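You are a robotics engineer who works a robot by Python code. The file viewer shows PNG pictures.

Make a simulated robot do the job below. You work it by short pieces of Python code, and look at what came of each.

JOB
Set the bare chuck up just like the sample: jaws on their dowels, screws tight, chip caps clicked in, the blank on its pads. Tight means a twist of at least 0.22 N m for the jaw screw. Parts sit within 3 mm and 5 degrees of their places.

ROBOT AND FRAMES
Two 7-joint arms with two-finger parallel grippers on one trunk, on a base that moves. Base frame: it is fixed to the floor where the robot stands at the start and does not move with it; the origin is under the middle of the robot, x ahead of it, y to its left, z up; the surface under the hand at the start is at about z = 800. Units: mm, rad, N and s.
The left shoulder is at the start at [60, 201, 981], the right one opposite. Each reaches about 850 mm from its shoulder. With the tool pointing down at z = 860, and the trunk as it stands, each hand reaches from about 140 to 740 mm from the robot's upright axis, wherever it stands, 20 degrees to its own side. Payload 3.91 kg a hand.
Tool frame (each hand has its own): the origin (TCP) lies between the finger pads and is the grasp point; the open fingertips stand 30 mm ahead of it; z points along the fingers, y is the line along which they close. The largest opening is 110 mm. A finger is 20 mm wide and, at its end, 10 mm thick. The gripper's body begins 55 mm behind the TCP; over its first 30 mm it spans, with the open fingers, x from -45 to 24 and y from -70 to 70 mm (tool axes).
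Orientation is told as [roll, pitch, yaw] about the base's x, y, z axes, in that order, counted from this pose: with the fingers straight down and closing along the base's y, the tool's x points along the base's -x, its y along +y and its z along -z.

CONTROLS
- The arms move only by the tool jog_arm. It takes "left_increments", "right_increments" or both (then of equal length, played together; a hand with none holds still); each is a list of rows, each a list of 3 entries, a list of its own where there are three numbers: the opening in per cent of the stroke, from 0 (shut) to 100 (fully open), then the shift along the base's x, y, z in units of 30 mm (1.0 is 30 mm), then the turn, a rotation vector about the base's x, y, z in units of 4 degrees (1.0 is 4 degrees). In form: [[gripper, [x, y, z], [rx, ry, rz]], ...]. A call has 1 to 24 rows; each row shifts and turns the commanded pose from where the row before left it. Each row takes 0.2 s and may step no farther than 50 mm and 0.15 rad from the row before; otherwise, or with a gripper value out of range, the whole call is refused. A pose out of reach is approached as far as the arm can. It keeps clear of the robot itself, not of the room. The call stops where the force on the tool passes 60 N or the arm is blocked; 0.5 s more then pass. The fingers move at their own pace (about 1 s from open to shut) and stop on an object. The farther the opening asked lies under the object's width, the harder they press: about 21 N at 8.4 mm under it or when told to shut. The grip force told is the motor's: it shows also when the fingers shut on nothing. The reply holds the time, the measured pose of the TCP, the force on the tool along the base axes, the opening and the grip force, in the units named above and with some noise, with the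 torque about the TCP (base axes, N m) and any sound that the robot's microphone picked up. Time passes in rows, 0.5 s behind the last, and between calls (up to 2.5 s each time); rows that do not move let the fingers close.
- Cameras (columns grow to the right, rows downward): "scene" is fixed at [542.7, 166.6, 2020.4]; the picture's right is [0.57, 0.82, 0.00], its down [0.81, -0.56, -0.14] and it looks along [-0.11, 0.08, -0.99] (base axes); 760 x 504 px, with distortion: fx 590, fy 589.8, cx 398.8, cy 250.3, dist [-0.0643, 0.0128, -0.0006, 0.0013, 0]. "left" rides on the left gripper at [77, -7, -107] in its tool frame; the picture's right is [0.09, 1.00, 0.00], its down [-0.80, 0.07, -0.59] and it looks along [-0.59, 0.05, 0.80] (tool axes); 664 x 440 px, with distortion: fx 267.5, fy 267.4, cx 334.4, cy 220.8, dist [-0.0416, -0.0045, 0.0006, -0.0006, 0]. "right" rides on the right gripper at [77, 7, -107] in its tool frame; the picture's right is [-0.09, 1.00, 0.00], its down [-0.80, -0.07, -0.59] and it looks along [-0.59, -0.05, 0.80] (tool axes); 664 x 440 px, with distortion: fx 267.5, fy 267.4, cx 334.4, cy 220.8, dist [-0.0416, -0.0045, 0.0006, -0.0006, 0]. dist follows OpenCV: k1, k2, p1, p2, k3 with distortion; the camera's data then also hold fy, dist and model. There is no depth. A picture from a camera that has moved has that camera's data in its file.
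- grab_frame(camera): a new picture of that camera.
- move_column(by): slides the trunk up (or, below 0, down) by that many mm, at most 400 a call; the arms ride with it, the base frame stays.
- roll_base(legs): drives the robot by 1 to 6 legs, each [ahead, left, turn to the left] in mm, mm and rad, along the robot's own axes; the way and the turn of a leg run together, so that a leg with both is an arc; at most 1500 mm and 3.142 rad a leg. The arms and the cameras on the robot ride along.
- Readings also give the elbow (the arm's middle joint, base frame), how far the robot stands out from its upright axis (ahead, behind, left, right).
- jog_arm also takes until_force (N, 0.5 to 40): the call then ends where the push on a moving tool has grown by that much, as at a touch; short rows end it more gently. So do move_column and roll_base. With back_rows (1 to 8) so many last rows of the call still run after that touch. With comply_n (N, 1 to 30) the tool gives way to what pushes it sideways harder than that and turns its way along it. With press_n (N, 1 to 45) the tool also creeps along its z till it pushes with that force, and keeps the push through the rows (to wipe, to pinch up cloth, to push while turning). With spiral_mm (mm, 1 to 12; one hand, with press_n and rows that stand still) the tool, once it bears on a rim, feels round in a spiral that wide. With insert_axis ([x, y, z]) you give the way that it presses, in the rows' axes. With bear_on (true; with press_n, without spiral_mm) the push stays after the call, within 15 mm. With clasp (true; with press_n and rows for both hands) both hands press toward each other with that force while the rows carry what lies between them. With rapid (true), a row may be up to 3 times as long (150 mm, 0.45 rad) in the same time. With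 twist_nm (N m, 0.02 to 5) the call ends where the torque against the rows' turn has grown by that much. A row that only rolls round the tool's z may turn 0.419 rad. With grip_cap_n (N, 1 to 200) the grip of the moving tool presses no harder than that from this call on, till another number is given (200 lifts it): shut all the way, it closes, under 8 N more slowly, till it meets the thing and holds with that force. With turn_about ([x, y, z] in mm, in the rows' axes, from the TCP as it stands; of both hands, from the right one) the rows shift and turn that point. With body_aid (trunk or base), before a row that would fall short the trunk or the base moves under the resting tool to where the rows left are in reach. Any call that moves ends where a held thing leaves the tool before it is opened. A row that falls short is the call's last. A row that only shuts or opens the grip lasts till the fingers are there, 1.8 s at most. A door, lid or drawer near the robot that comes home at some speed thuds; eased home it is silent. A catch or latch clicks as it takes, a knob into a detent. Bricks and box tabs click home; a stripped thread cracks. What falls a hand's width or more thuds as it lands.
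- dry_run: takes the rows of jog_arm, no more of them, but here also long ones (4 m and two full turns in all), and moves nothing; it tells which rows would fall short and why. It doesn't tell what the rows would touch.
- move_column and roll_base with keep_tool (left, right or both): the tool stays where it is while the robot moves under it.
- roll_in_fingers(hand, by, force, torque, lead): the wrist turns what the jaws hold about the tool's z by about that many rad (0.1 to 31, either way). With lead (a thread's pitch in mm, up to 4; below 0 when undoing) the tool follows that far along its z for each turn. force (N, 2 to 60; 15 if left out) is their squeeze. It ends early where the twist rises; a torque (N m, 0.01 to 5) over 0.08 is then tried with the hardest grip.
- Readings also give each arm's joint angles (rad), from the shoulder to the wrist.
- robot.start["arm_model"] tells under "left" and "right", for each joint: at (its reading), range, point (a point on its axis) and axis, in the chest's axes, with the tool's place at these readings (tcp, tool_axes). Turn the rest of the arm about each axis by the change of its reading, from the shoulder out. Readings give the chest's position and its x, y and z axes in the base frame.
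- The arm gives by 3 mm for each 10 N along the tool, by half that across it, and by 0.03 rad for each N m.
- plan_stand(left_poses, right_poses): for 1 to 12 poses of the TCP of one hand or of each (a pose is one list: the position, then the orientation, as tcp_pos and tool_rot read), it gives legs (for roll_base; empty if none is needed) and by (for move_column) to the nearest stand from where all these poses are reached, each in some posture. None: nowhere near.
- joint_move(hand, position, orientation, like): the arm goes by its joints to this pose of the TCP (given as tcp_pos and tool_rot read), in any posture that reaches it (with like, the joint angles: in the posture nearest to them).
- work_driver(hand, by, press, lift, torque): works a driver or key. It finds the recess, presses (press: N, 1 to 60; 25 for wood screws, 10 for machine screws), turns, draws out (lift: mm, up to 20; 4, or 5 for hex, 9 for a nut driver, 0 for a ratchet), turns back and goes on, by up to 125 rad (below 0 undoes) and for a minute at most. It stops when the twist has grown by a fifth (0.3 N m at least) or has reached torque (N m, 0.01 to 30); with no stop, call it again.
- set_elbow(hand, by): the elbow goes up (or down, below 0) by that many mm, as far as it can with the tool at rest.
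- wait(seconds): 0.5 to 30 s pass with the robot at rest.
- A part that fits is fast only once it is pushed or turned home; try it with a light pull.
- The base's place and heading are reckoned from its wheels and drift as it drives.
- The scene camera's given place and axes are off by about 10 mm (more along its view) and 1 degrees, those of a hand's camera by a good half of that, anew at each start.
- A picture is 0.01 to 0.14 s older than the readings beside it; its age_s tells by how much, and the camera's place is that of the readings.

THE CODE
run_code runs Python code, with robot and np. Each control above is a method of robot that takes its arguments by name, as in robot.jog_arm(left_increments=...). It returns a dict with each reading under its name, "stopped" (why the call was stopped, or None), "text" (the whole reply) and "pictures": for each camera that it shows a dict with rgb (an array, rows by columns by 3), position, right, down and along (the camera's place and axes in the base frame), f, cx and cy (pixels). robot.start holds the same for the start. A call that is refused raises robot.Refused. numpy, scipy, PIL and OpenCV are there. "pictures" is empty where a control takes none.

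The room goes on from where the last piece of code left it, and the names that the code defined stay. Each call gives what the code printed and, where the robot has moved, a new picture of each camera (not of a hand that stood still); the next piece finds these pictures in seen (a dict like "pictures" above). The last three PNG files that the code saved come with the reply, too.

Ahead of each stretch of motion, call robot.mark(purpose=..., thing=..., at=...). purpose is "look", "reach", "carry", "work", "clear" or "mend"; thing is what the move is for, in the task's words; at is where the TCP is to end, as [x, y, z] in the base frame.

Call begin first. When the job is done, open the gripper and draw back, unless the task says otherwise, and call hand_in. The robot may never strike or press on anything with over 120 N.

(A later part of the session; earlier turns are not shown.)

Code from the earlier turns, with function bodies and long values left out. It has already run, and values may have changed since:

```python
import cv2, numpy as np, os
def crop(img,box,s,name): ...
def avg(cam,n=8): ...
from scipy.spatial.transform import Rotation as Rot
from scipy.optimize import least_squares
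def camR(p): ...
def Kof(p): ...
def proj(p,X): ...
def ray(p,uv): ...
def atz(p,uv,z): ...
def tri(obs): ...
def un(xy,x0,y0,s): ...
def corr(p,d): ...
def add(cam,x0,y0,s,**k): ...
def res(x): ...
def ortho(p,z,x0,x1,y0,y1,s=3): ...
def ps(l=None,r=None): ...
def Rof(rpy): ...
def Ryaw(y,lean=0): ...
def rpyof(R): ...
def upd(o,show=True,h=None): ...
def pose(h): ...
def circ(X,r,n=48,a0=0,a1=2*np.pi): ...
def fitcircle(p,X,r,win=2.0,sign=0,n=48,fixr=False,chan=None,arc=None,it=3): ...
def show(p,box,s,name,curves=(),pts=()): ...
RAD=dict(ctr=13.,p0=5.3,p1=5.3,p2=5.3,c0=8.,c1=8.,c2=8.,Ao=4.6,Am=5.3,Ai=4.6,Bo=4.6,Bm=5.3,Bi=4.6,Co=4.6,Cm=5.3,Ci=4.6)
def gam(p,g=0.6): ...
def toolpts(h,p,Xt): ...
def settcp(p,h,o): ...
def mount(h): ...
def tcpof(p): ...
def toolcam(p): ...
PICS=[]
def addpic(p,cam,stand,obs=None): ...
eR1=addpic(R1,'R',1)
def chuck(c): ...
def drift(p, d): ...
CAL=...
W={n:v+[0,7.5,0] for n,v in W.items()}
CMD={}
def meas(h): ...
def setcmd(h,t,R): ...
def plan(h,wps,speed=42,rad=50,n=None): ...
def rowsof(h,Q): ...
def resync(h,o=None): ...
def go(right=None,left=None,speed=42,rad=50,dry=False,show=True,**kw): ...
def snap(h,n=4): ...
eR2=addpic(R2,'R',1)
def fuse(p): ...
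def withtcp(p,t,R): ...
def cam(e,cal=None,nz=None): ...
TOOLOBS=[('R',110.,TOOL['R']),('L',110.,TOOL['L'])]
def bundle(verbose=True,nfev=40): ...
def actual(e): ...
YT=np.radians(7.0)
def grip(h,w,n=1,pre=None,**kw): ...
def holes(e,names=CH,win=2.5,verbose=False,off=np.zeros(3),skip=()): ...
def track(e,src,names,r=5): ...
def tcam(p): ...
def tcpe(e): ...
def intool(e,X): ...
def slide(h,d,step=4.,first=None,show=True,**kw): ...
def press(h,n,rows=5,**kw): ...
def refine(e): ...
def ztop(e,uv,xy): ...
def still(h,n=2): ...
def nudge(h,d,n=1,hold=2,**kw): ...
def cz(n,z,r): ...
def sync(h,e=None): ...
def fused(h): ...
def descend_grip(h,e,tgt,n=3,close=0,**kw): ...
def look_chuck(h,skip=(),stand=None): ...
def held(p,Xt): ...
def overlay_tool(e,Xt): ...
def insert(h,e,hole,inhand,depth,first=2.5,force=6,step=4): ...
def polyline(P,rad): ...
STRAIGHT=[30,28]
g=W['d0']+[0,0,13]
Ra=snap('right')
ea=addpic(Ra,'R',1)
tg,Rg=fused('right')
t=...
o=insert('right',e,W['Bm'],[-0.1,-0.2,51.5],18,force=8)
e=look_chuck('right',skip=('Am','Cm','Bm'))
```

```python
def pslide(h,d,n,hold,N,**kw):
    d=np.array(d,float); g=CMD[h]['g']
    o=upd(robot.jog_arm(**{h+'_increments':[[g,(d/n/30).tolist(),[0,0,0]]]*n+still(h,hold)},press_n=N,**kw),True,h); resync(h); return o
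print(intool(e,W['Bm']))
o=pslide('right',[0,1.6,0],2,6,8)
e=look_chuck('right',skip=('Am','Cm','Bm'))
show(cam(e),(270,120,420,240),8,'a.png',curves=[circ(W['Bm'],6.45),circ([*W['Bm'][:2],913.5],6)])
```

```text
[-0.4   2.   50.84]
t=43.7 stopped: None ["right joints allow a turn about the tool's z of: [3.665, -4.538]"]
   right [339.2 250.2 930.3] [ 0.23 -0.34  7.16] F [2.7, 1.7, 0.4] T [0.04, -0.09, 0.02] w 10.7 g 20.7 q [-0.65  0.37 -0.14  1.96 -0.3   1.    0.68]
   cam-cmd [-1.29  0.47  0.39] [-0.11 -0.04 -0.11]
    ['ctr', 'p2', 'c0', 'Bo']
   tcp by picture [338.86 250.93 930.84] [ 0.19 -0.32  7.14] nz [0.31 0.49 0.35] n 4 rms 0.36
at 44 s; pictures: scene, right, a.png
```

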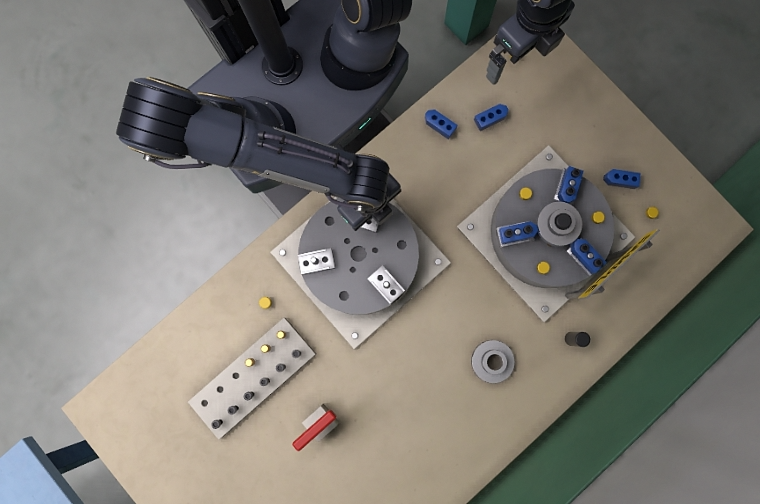

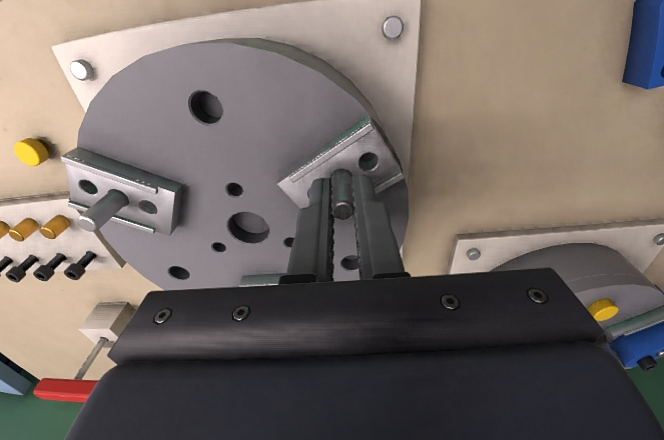

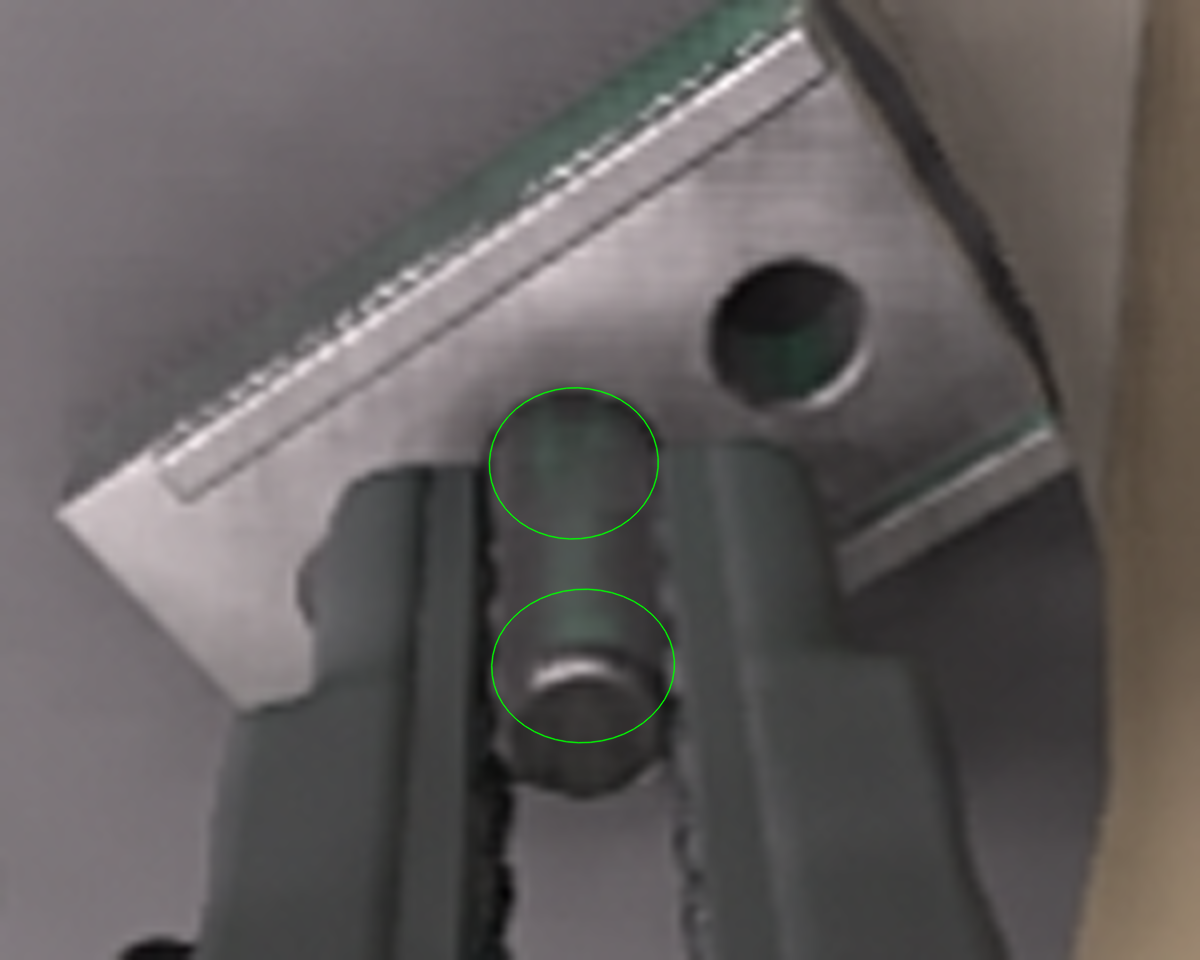

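```python
o=slide('right',[0,0,-10],step=3,first=[0.5,0.3,-2],until_force=8)
e=look_chuck('right',skip=('Am','Cm','Bm'))
show(cam(e),(270,120,420,240),8,'a.png',curves=[circ(W['Bm'],6.45),circ([*W['Bm'][:2],913.5],6)])
```

```text
t=45.5 stopped: stopped in row 5 (right hand): the force on the tool changed by as much as was asked; the commanded pose now lies on the row's line, as far along as the tool got ["right joints allow a turn about the tool's z of: [3.491, -4.538]", "stopped in row 5 (right hand): the force on the tool changed by as much as was asked; the commanded pose now lies on the row's line, as far along as the tool got"]
   right [339.2 250.2 923.7] [ 0.17 -0.57  7.22] F [2.6, 0.1, -0.4] T [0.07, -0.11, 0.0] w 10.7 g 21.1 q [-0.64  0.38 -0.14  1.97 -0.31  0.97  0.69]
   cam-cmd [-1.79  0.7  -0.35] [-0.07 -0.08 -0.08]
    ['ctr', 'p0', 'p2', 'c0', 'Ao', 'Bo']
   tcp by picture [338.73 250.92 923.82] [ 0.14 -0.57  7.16] nz [0.43 0.37 0.29] n 6 rms 0.37
at 45 s; pictures: scene, right, a.png
```

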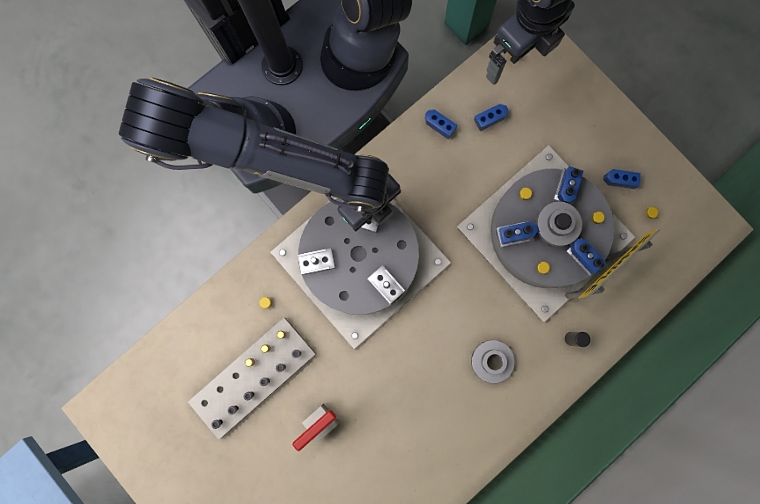

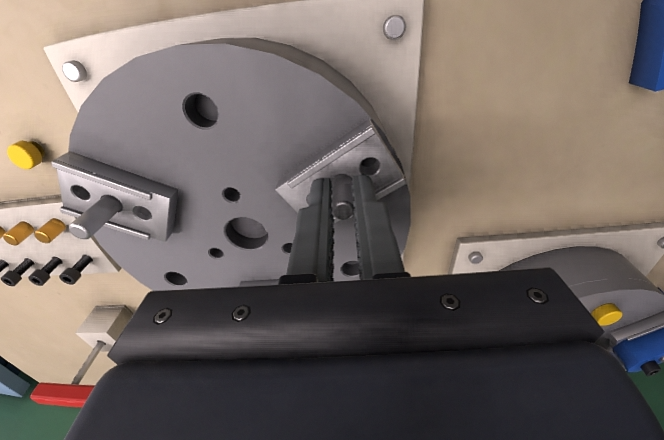

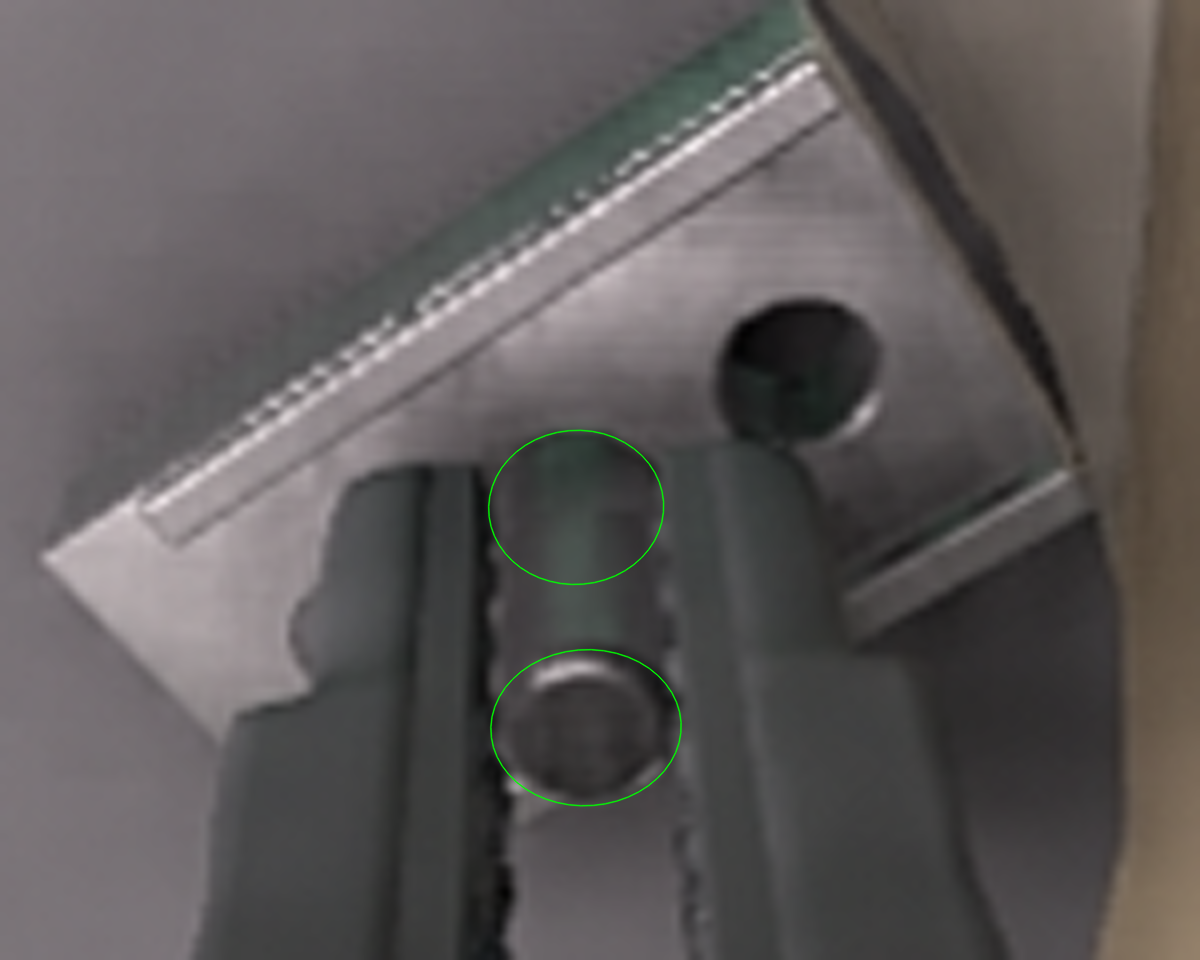

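```python
robot.mark(purpose='clear',thing='third dowel',at=[*W['Bm'][:2],985.])
o=grip('right',26)
sync('right'); sync('left'); t=CMD['right']['t']; s=W['s0']; j=W['J0m']; yJ=np.radians(19.7)
wr=[(t[0],t[1],1000),(430,-20,995),(s[0],s[1],960,YT),(s[0],s[1],s[2]+42)]
wl=[(j[0],j[1],975,yJ,0,50),(j[0],j[1],885,yJ,0,46)]
go(right=wr,left=wl,rad=45,dry=True)
robot.mark(purpose='reach',thing='first jaw',at=[j[0],j[1],838.])
go(right=wr,left=wl,rad=45)
La=snap('left',8); el=addpic(La,'L',1); print(intool(el,j))
show(cam(el),(220,60,440,260),6,'a.png',pts=[W['J0'+k] for k in 'imo'])
```

```text
t=46.2 stopped: None ["right joints allow a turn about the tool's z of: [3.491, -4.538]"]
   right [337.2 249.8 924. ] [0.06 0.17 7.22] F [-0.5, -0.4, -0.6] T [0.0, -0.01, 0.0] w 25.5 g 0.1 q [-0.64  0.38 -0.14  1.97 -0.3   0.98  0.68]
18 rows; every row is in reach
t=51.0 stopped: None ["left joints allow a turn about the tool's z of: [3.84, -2.269]", "right joints allow a turn about the tool's z of: [4.189, -2.443]"]
   left [250.8 489.  883.5] [-0.11  0.06 19.71] F [-1.4, -0.1, 0.3] T [0.0, -0.03, 0.03] w 45.9 g 0.2 q [-0.17  0.14  0.07  2.31 -0.47  0.84  0.83]
   right [ 511.4 -242.3  885.6] [-0.17 -0.11  7.16] F [-0.2, 0.3, -0.5] T [-0.02, 0.0, 0.02] w 25.5 g 0.0 q [ 0.45  0.71 -0.4   0.98  0.    1.25 -0.75]
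   meas-cmd [ 1.96  0.32 -1.5 ] [-0.13  0.02  0.01]
   meas-cmd [ 2.71 -1.35 -1.11] [-0.16 -0.13  0.16]
   cam-cmd [ 1.38 -0.91  0.26] [-0.23 -0.07  0.07]
[ 1.44  1.03 62.11]
at 51 s; pictures: scene, right, left, a.png
```

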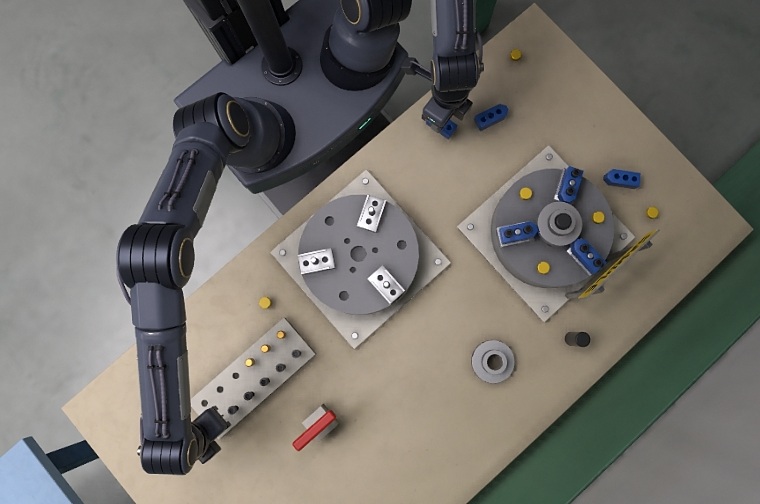

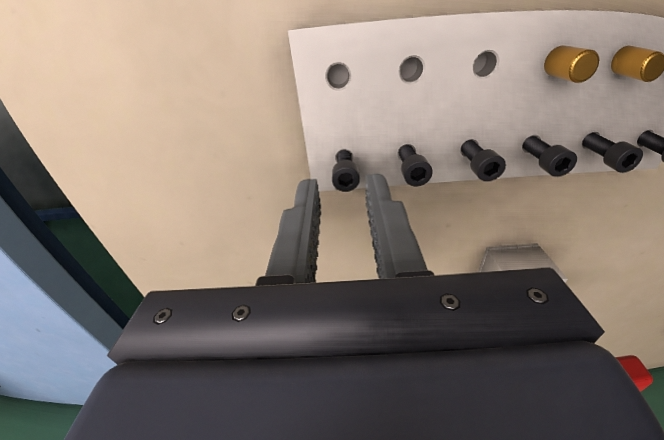

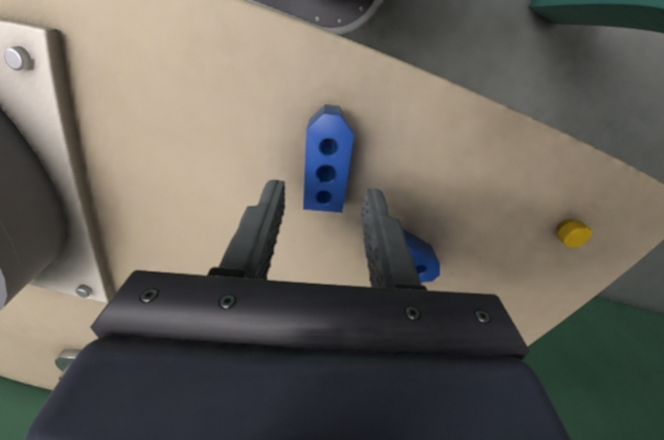

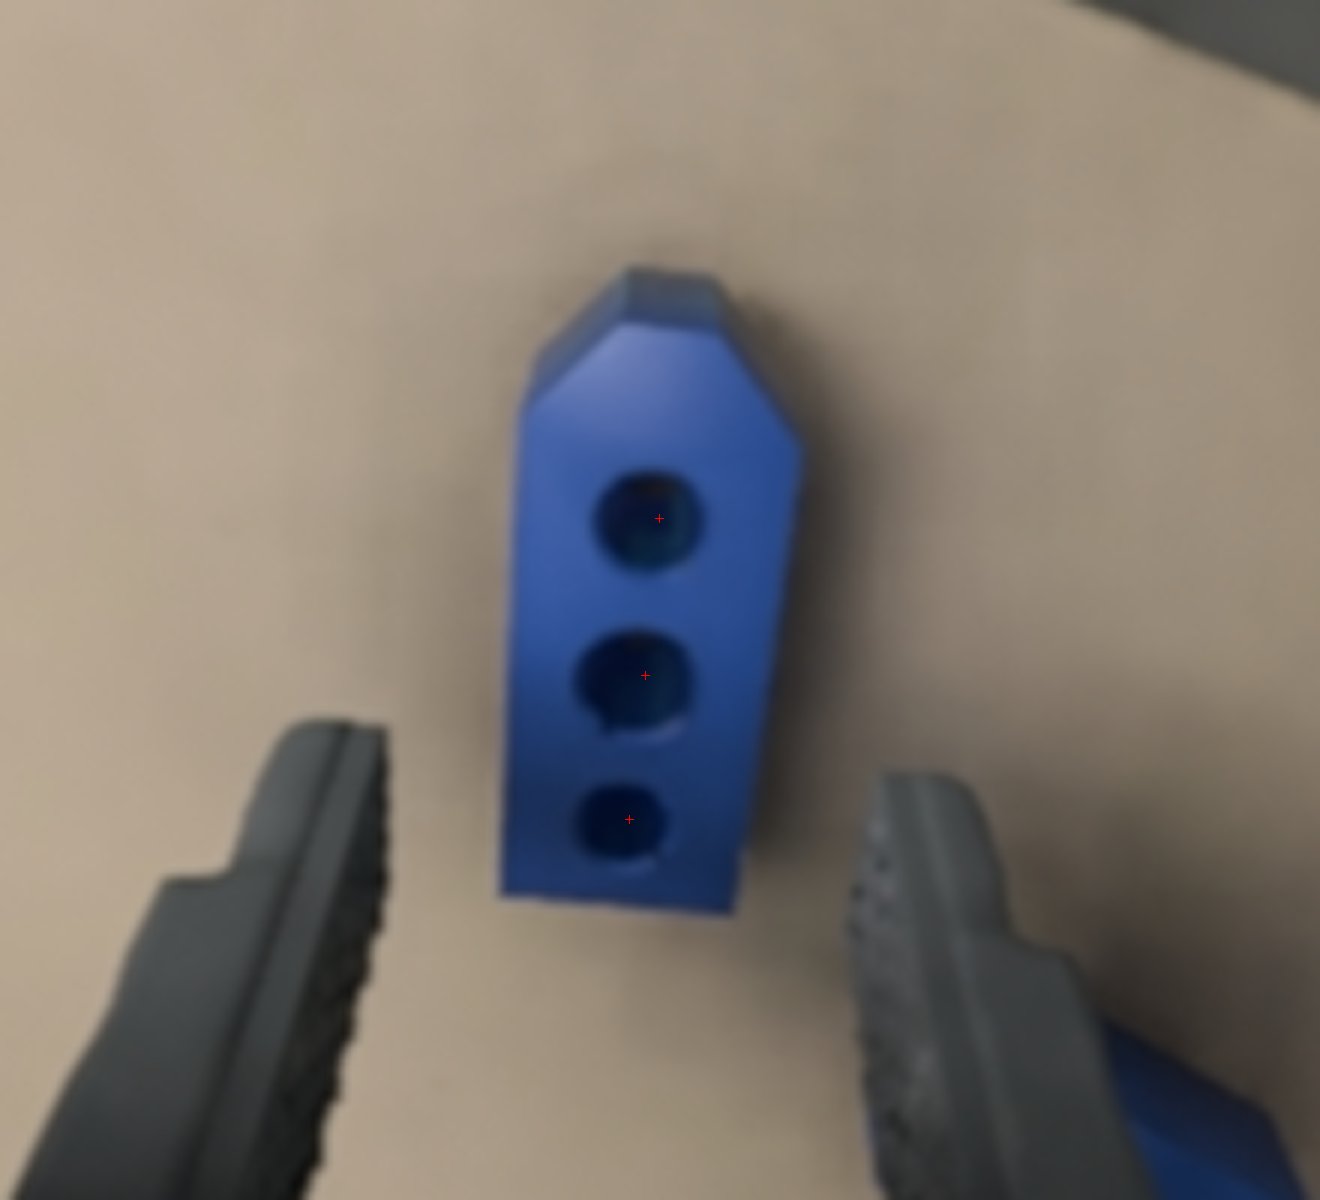

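```python
for k,v in {'J0i':(650,522),'J0m':(636,684),'J0o':(621,826)}.items(): el['obs'][k]=(un(v,220,60,6),.3)
p=cam(el)
for n,r in (('b1',6.5),('b2',6.5),('cap1',12.5)):
    print(n,proj(p,W[n]))
show(p,(0,20,120,320),4,'a.png',pts=[W[n] for n in ('b1','b2','k2')])
show(p,(530,200,664,270),8,'b.png',pts=[W[n] for n in ('cap1',)])
pt=tcam(La); print('tips',atz(pt,[un((385,726),220,60,6),un((886,772),220,60,6)],CAL['tool'][2]))
Rb=snap('right'); eb=addpic(Rb,'R',1); print(holes(eb,['hd0','hd1','hd2'],verbose=True))
show(cam(eb),(280,120,520,210),6,'c.png',curves=[circ(W[n],8) for n in ('s0','s1','s2')])
```

```text
b1 [[23.56 54.35]]
b2 [[ 82.43 290.05]]
cap1 [[576.01 233.9 ]]
tips [[  9.48 -23.78  29.53]
 [  9.41  24.31  29.53]]
   cam-cmd [ 2.36  0.07 -0.2 ] [-0.12 -0.38  0.18]
hd0 True [-0.07  1.15  0.  ] r 6.58 rms 0.39 n 0.96
hd1 True [0. 1. 0.] r 6.65 rms 0.35 n 1.00
hd2 True [0.04 1.03 0.  ] r 6.67 rms 0.31 n 1.00
['hd0', 'hd1', 'hd2']
at 51 s; pictures: a.png, b.png, c.png
```

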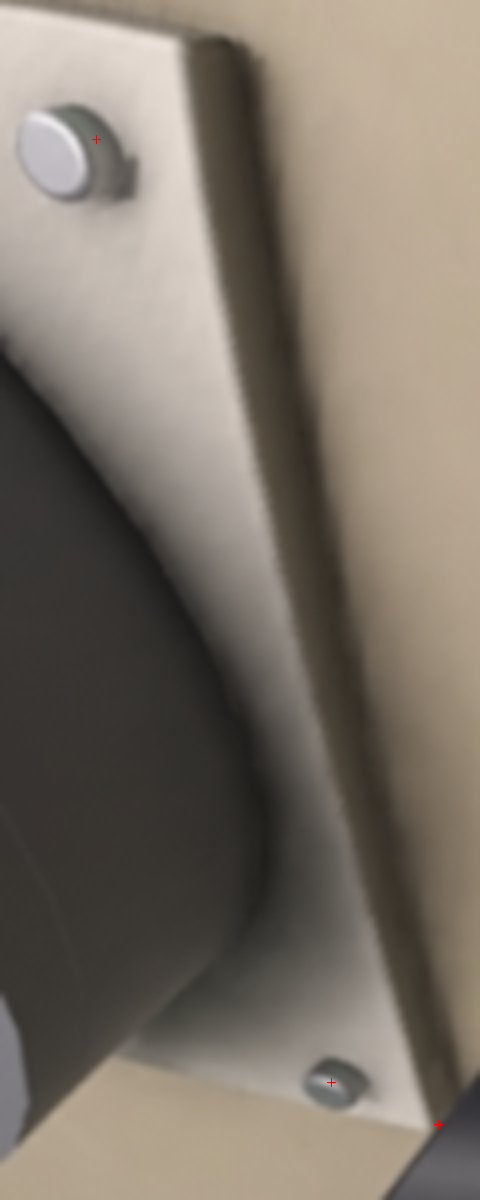

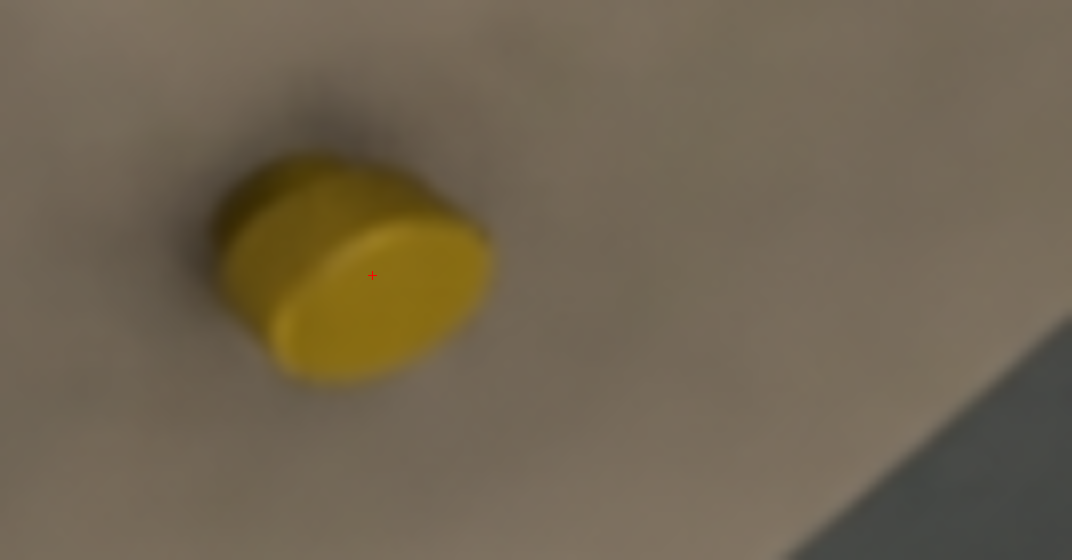

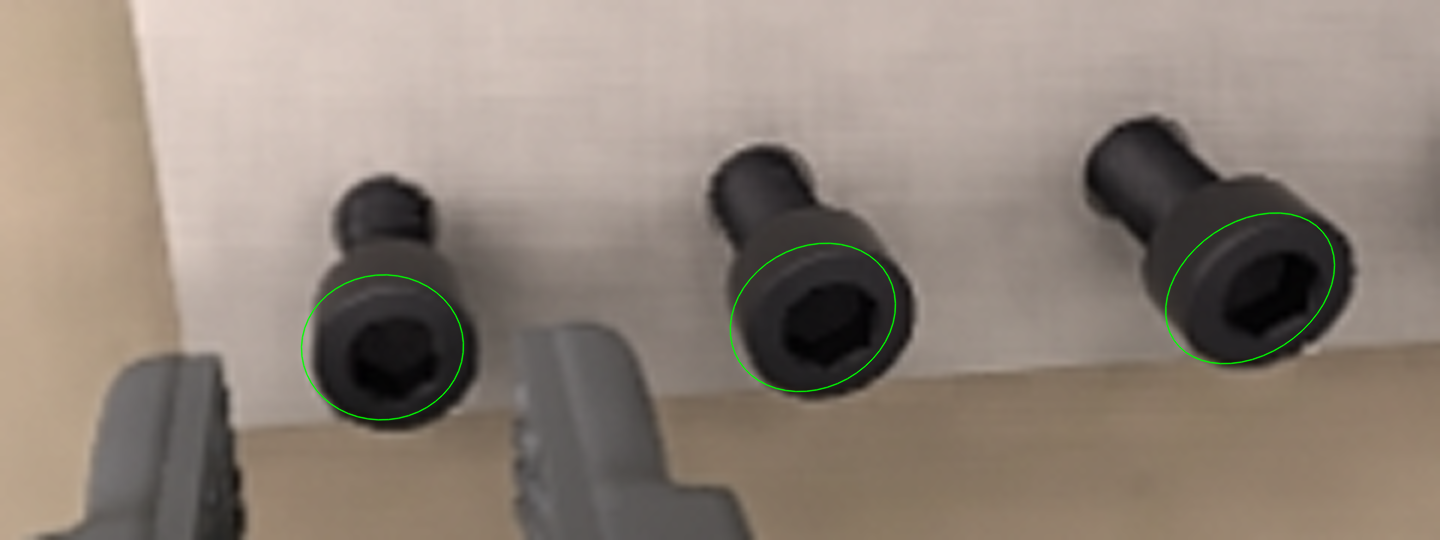

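```python
el['obs']['b1']=(un((51,153),0,20,4),.3); el['obs']['b2']=(un((329,1086),0,20,4),.4); el['obs']['k2']=(un((434,1131),0,20,4),.5); el['obs']['cap1']=(un((385,301),530,200,8),.3)
for k,v in {'s0':(395,357),'s1':(829,325),'s2':(1268,296)}.items(): eb['obs'][k]=(un(v,280,120,6),.3)
TOOLOBS.append(('L',45.9,{'n-':un((385,726),220,60,6),'n+':un((886,772),220,60,6)}))
TOOLOBS.pop()
bundle()
p=cam(el); zt=np.mean([W['J0'+k][2] for k in 'imo']); print([W['J0'+k] for k in 'imo'],W['cap1'],W['b1'],W['s0'],W['s1'])
top=atz(p,[un(v,220,60,6) for v in [(499,895),(735,914),(803,443),(722,331),(624,321),(522,410)]],zt)
print('outline in tool',np.array([intool(el,a) for a in top]))
for z in (796,798,800,802): print(z,[intool(el,a) for a in atz(p,[un((627,266),220,60,6),un((716,276),220,60,6)],z)])
for k,r in (('i',5.5),('m',6.3),('o',5.5)):
    f=fitcircle(p,[*W['J0'+k][:2],zt],r,sign=1); print(k,intool(el,f['X']),f['r'],f['rms'])
print(tcpe(el)[0],CMD['left']['t'])
```

```text
S [  4.31  10.16 -14.26] [-0.34  0.07 -0.25] sd [2.27 2.43 1.11] [0.12 0.11 0.07]
R [-3.76 -2.81  5.47] [-0.08 -0.24  0.04] sd [0.1  0.38 0.89] [0.05 0.04 0.03]
L [ 4.18 -4.91 -2.7 ] [ 0.29  0.75 -0.65] sd [0.13 0.39 0.92] [0.07 0.05 0.04]
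chuck [389.86 182.98   0.12 872.61 885.17  34.04  87.89  84.94  18.93] 7.106354675452275 sd [0.44 0.18 0.   0.9  0.9  0.04 0.08 0.07 0.04]
tool [  9.16  55.08  29.53  23.21 -63.28  24.54  44.76]
{0: (array([1.32, 1.01]), 0.04)}
nfev 13 rms/sig [0.4, 0.6, 0.6, 0.5, 0.5, 0.3, 0.3, 0.6, 0.9, 0.4, 0.4, 0.4, 0, 0.7, 0.1, 0.1, 0.1, 0.5, 0.4, 0.4, 0.4, 0.2, 0.2, 0.7, 0.6, 0.5, 1.0, 0.1, 0.5]
nz last [[ 0.29  0.37  0.36  0.    0.02  0.03]
 [ 0.4   0.25  0.33  0.    0.02 -0.01]
 [-0.63  0.29 -0.59 -0.01  0.02 -0.04]
 [-0.33 -0.8  -0.44 -0.01  0.01 -0.01]]
[array([230.87, 481.67, 823.2 ]), array([248.92, 488.26, 823.11]), array([266.67, 494.42, 823.57])] [210.2  715.91 815.19] [261.22 282.81 815.5 ] [ 508.68 -240.5   845.11] [ 503.4  -198.51  845.4 ]
outline in tool [[-29.51 -14.46  60.52]
 [-29.31  15.16  60.42]
 [ 30.47  15.07  60.48]
 [ 40.86   5.35  60.52]
 [ 40.81  -4.52  60.55]
 [ 30.87 -14.27  60.57]]
796 [array([40.06, -4.91, 87.85]), array([40.03,  5.34, 87.82])]
798 [array([40.5 , -4.89, 85.85]), array([40.47,  5.25, 85.82])]
800 [array([40.94, -4.87, 83.85]), array([40.91,  5.16, 83.82])]
802 [array([41.38, -4.85, 81.85]), array([41.35,  5.08, 81.82])]
i [20.35 -0.16 60.52] 5.76825066356315 0.2613439857959838
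m [ 1.5  -0.05 60.5 ] 6.506309562903269 0.4368347420762113
o [-17.46  -0.21  60.48] 5.444326387422333 0.18642160472352587
[249.88 488.68 883.79] [248.84 488.68 885.  ]
at 51 s; pictures: none, as the robot has not moved
```

```python
ZT=799.4
j=W['J0m']; o=descend_grip('left',el,[j[0]-0.3,j[1],ZT+39])
tg,Rg=fused('left'); print('in hand',(j-tg)@Rg)
if 27<o['left_gripper_width']<31:
    t=CMD['left']['t']; a=W['Cm']; TH=CAL['ch'][2]
    robot.mark(purpose='carry',thing='first jaw',at=[*a[:2],924.])
    go(left=[(t[0],t[1],925),(330,380,1005),(a[0],a[1],1020,TH),(a[0],a[1],962)],rad=60)
    e=look_chuck('left',skip=('Am','Bm','Cm','Ci','Co'))
    print('dowel in tool',intool(e,[*a[:2],913.5]))
    show(cam(e),(220,60,440,280),5,'a.png',curves=[overlay_tool(e,circ([x,0,15],r)) for x,r in ((0,6.5),(19,5.5),(-19,5.5))])
```

```text
t=52.7 stopped: None ["left joints allow a turn about the tool's z of: [4.538, -3.84]"]
   left [248.2 486.6 837.9] [-0.06  0.29 19.6 ] F [0.3, -0.7, -0.4] T [-0.02, -0.01, 0.02] w 29.8 g 21.1 q [-0.17  0.28  0.02  2.36 -0.59  0.65  0.93]
in hand [-1.92  1.43 15.21]
t=56.0 stopped: None ["left joints allow a turn about the tool's z of: [4.189, -2.269]"]
   left [476.7 192.3 958.4] [0.29 0.29 6.99] F [0.7, 0.3, -1.2] T [0.01, 0.0, 0.0] w 29.8 g 21.0 q [-0.63  1.04  0.24  0.93 -0.45  1.46  0.9 ]
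   meas-cmd [ 2.56 -1.19 -3.6 ] [ 0.25  0.32 -0.12]
   cam-cmd [ 2.3  -1.33 -2.77] [0.21 0.17 0.03]
    ['p1', 'c1', 'c2']
   tcp by picture [476.11 192.48 959.09] [0.23 0.23 7.06] nz [-0.47  0.25  0.27] n 3 rms 0.65
dowel in tool [ 1.64  1.06 45.6 ]
at 56 s; pictures: scene, left, a.png
```

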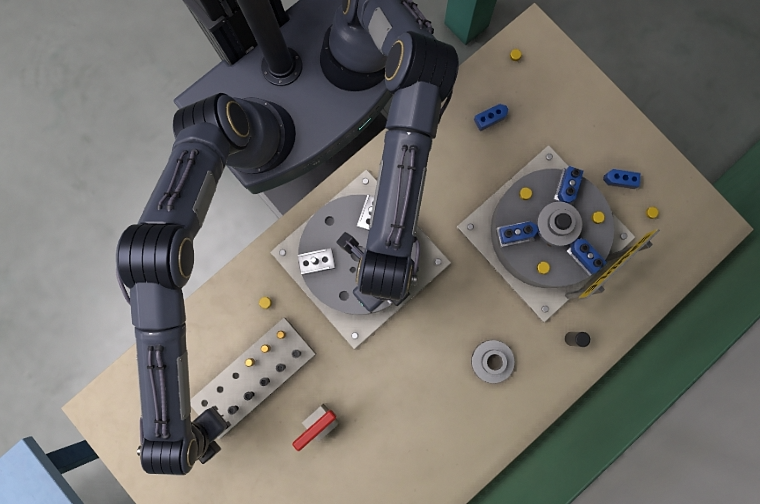

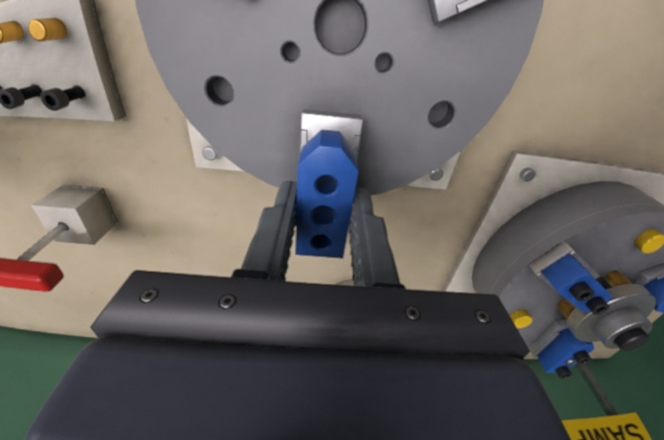

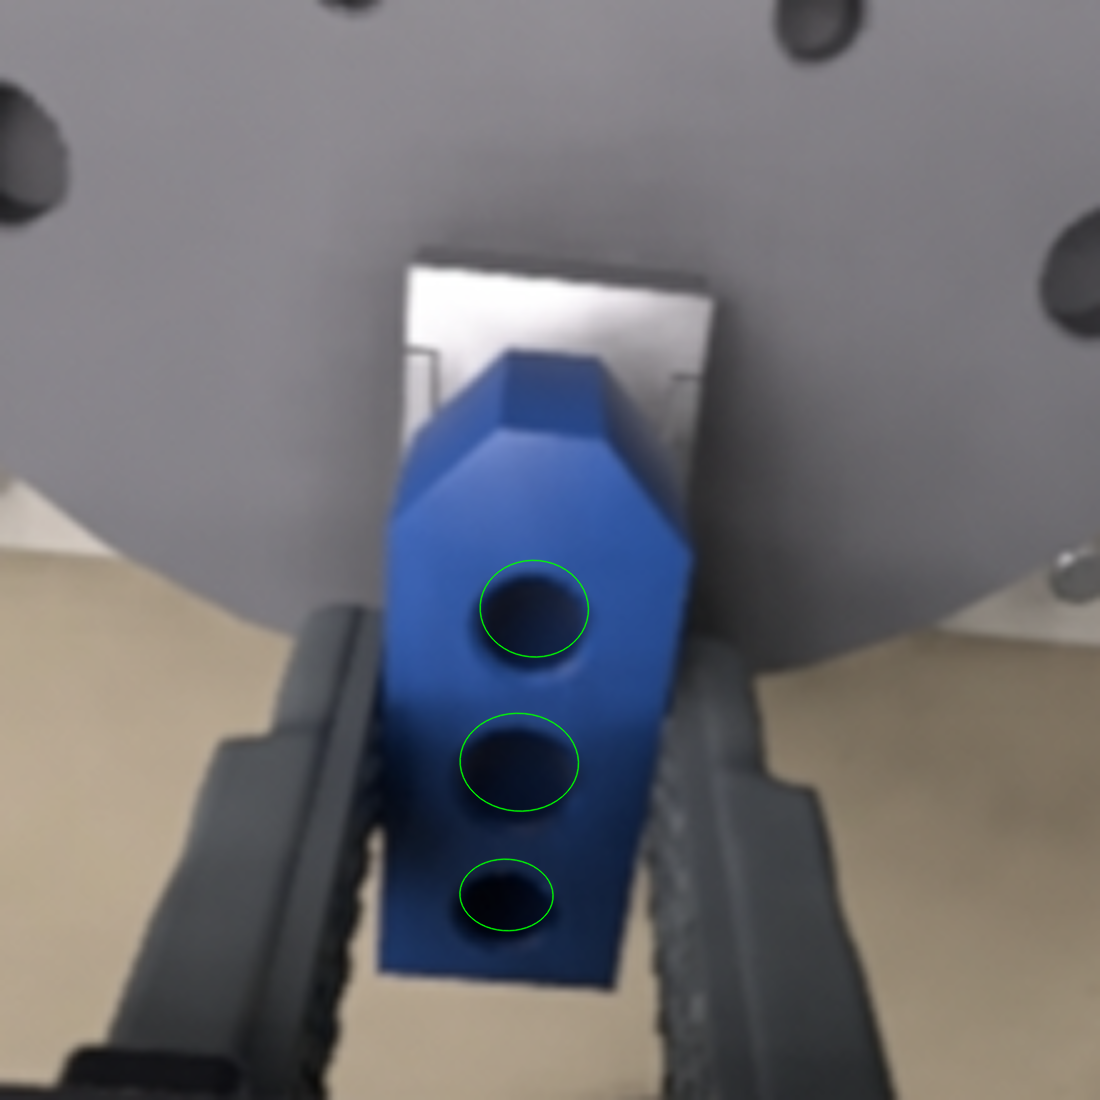

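```python
JM=np.array([[-30.9,-14.8,0],[-30.9,14.8,0],[29.2,-14.8,0],[29.2,14.8,0],[39.35,-4.95,0],[39.35,4.95,0],[39.35,-4.95,23.8],[39.35,4.95,23.8]])
def jawfit(p,uv,idx=range(8),flip=1,x0=(0,0,15)):
    pt=tcam(p); M=JM[list(idx)]*[flip,flip,1]
    def f(x): return np.r_[((proj(pt,x[:3]+M@Rot.from_rotvec(x[3:]).as_matrix().T)-uv)/.35).ravel(),(x[2]-x0[2])/1.0,x[3]/.01,x[4]/.01,x[5]/.01]
    q=least_squares(f,np.r_[x0,0,0,0]); print('   jaw top-hole in tool',q.x[:3],'rot',np.degrees(q.x[3:]),'rms',np.sqrt(np.mean(q.fun**2))); return q.x
uv=np.array([un(v,220,60,5) for v in [(378,972),(614,992),(391,526),(694,555),(500,428),(607,437),(507,349),(600,358)]])
jx=jawfit(e['p'],uv)
holes(e,skip=('Am','Bm','Cm','Ci','Co'),verbose=True)
p=cam(e)
mc=atz(p,[un((410,265),220,60,5),un((714,297),220,60,5),un((438,352),220,60,5),un((674,377),220,60,5)],CAL['ch'][4])
Rz=Rot.from_euler('z',TH).as_matrix(); print((mc-W['Cm'])@Rz)
show(cam(e),(500,220,664,400),7,'a.png')
```

```text
jaw top-hole in tool [-1.46  0.04 13.88] rot [0.3  0.44 0.25] rms 1.1689974112314643
ctr False [ 0.21 -0.03  0.  ] r 15.73 rms 0.18 n 0.75
p1 True [-0.01 -0.11  0.  ] r 5.65 rms 0.21 n 1.00
p2 False [-0.04  0.03  0.  ] r 5.67 rms 0.51 n 1.00
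c1 True [0.05 0.08 0.  ] r 9.12 rms 0.17 n 1.00
c2 True [-0.05  0.13  0.  ] r 9.11 rms 0.40 n 1.00
[[-34.78 -19.76   0.  ]
 [-34.75  20.15   0.  ]
 [-23.83 -15.62   0.  ]
 [-23.65  16.45   0.  ]]
at 56 s; pictures: a.png
```

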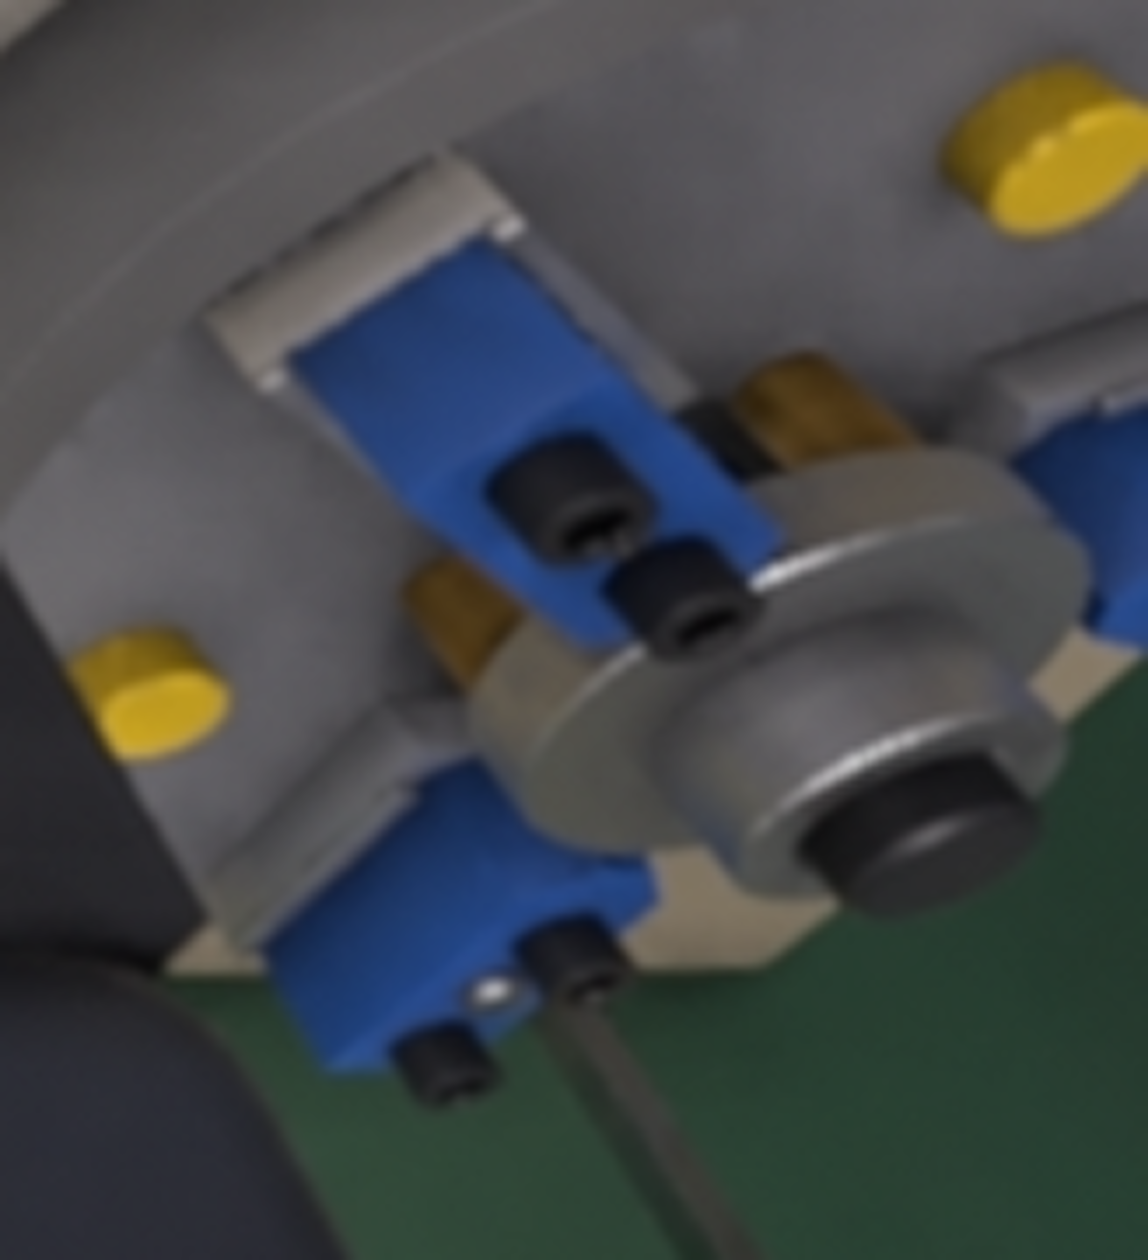

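```python
def insert(h,e,hole,inhand,depth,first=2.5,force=6,step=4,k=0.65):
    t,R=tcpe(e); d=np.array(hole)-(t+R@np.array(inhand)); err=t-CMD[h]['t']; c=d.copy(); c[:2]+=(1-k)*np.clip(err[:2],-2,2)
    print('   shift',d,'track err',err,'->',c)
    return slide(h,[0,0,c[2]-depth+first],step=step,first=[c[0],c[1],-first],until_force=force)
o=insert('left',e,W['Cm'],[-1.6,0,38.3],4,force=8,step=5)
e=look_chuck('left',skip=('Am','Bm','Cm','Ci','Co'))
show(cam(e),(220,60,440,280),5,'a.png',curves=[circ([*W['Cm'][:2],913.5],6)])
```

```text
shift [ -3.38   0.67 -35.61] track err [ 1.96 -1.01 -2.91] -> [ -2.69   0.32 -35.61]
t=58.6 stopped: stopped in row 9 (left hand): the force on the tool changed by as much as was asked; the commanded pose now lies on the row's line, as far along as the tool got ["left joints allow a turn about the tool's z of: [4.189, -2.618]", "stopped in row 9 (left hand): the force on the tool changed by as much as was asked; the commanded pose now lies on the row's line, as far along as the tool got"]
   left [472.  193.2 925.2] [0.17 0.17 6.99] F [0.1, -0.4, 0.5] T [-0.02, -0.04, -0.01] w 29.8 g 21.2 q [-0.61  1.05  0.22  1.02 -0.46  1.36  0.92]
   cam-cmd [0.39 0.05 1.52] [-0.12 -0.05  0.17]
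    ['p1', 'c1', 'c2']
   tcp by picture [471.76 193.24 926.14] [0.06 0.17 7.09] nz [-0.44  0.02  0.18] n 3 rms 0.91
at 59 s; pictures: scene, left, a.png
```

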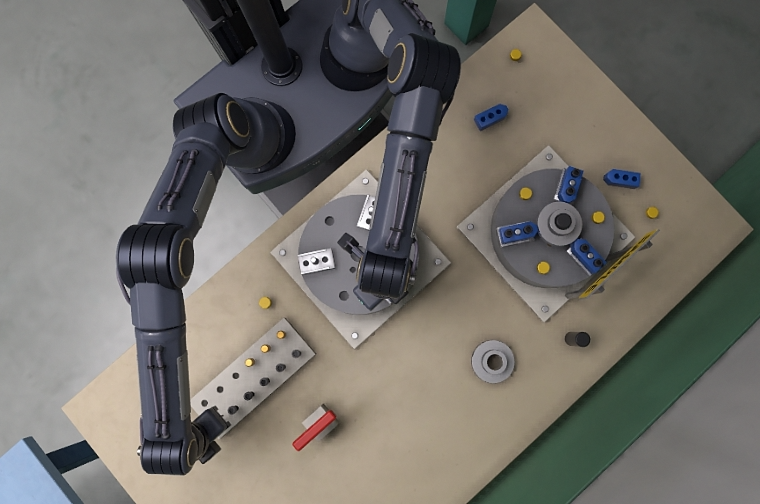

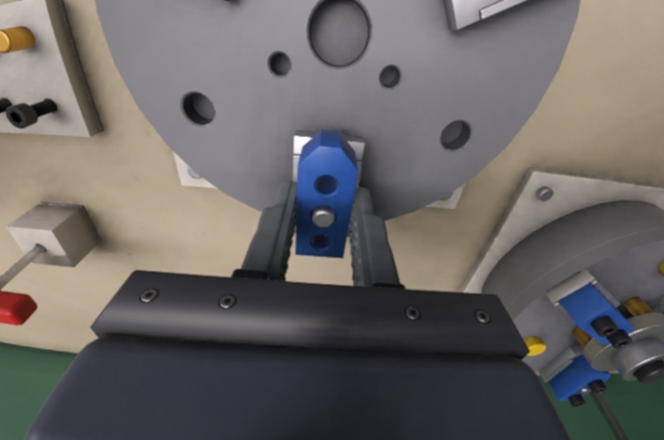

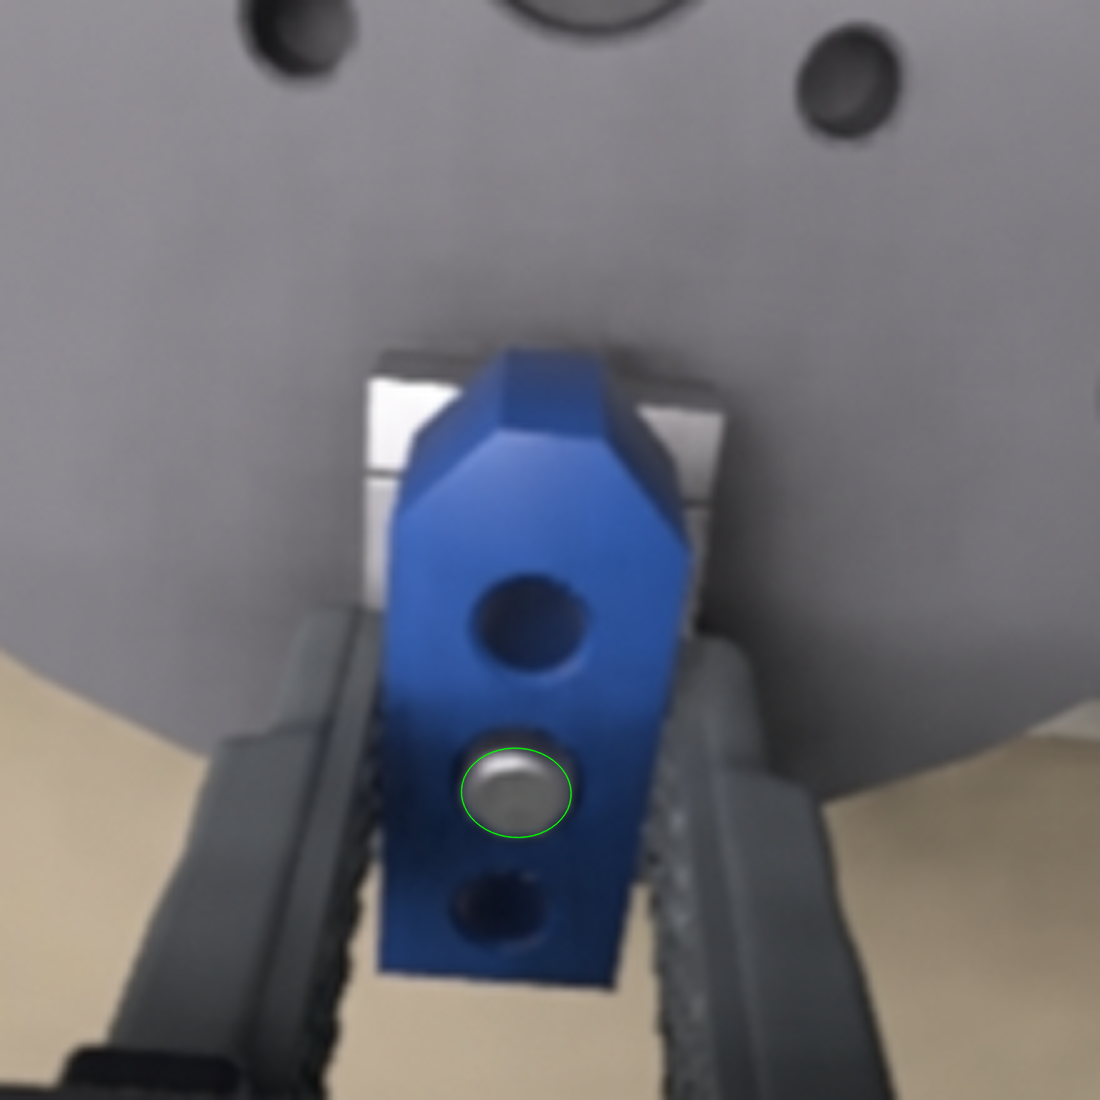

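```python
eJ=e; eH=PICS[-2]
pt=tcam(e['p'])
def f(x):
    M=JM.copy(); M[6:,2]=x[6]
    return np.r_[((proj(pt,x[:3]+M@Rot.from_rotvec(x[3:6]).as_matrix().T)-uv)/.35).ravel(),x[3]/.01,x[4]/.01]
q=least_squares(f,[0,0,15,0,0,0,24]); print(q.x,np.degrees(q.x[3:6]),np.sqrt(np.mean(q.fun**2)))
# sample jaw A back face
sc=(W['sc0']+W['sc1']+W['sc2'])/3; cs=CAL['ch'].copy(); cs[:2]=sc[:2]; SW=chuck(cs); aA=TH-np.radians(120); ur=np.array([np.cos(aA),np.sin(aA),0]); ut=np.array([-ur[1],ur[0],0])
for nm,px,r,tt in (('jaw top',(408,499),30.9,15),('jaw top',(613,371),30.9,-15),('jaw bot',(289,357),30.9,15),('jaw bot',(484,238),30.9,-15),('master bot',(208,318),33,20),('master bot',(451,148),33,-20),('lip top',(262,390),33,20),('lip top',(524,222),33,-20)):
    print(nm,ztop(eH,un(px,500,220,7),SW['Am']+r*ur+tt*ut))
print('screw',ztop(eH,un((595,528),500,220,7),SW['Ao']),ztop(eH,un((705,620),500,220,7),SW['Ai']),'cap',ztop(eH,un((163,716),500,220,7),SW['c2']),'dowel C',ztop(eH,un((497,995),500,220,7),SW['Cm']))
# table height from the rack's corner
print('rack corner foot',ztop(eR1,un((1190,719),10,80,7),atz(cam(eR1),[un((1160,748),10,80,7)],813.5)[0]),ztop(eR2,un((575,442),400,0,5),W['r1']),W['r1'],W['r0'])
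print('plate corner foot',ztop(eR2,un((682,1093),400,0,5),W['k3']),W['k3'])
show(gam(cam(eJ)),(540,250,664,420),7,'a.png')
```

```text
[-1.43  0.03 13.79  0.01  0.01  0.   23.93] [0.31 0.43 0.27] 1.1944849810304279
jaw top (np.float64(912.6866276613746), array([-0.33,  0.27]))
jaw top (np.float64(911.8308306081747), array([ 0.97, -0.95]))
jaw bot (np.float64(886.6263676934113), array([-0.07,  0.06]))
jaw bot (np.float64(887.2316114587636), array([ 0.79, -0.79]))
master bot (np.float64(875.9380228191897), array([-0.11,  0.09]))
master bot (np.float64(874.6910871922644), array([ 0.62, -0.65]))
lip top (np.float64(889.9427428201627), array([ 0.19, -0.15]))
lip top (np.float64(889.731842490713), array([ 0.88, -0.9 ]))
screw (np.float64(921.5832755067453), array([ 0.61, -0.54])) (np.float64(921.0930955713256), array([ 0.27, -0.23])) cap (np.float64(884.6694979833829), array([-0.09,  0.05])) dowel C (np.float64(913.361148303485), array([ 0.3, -0.2]))
rack corner foot (np.float64(797.7606133981253), array([-0.13, -0.12])) (np.float64(799.1697534073702), array([-0.38,  1.02])) [405.2  -16.16 813.46] [ 437.93 -274.97  813.4 ]
plate corner foot (np.float64(797.432688265585), array([-0.23,  0.23])) [539.43  67.39 807.91]
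at 59 s; pictures: a.png
```

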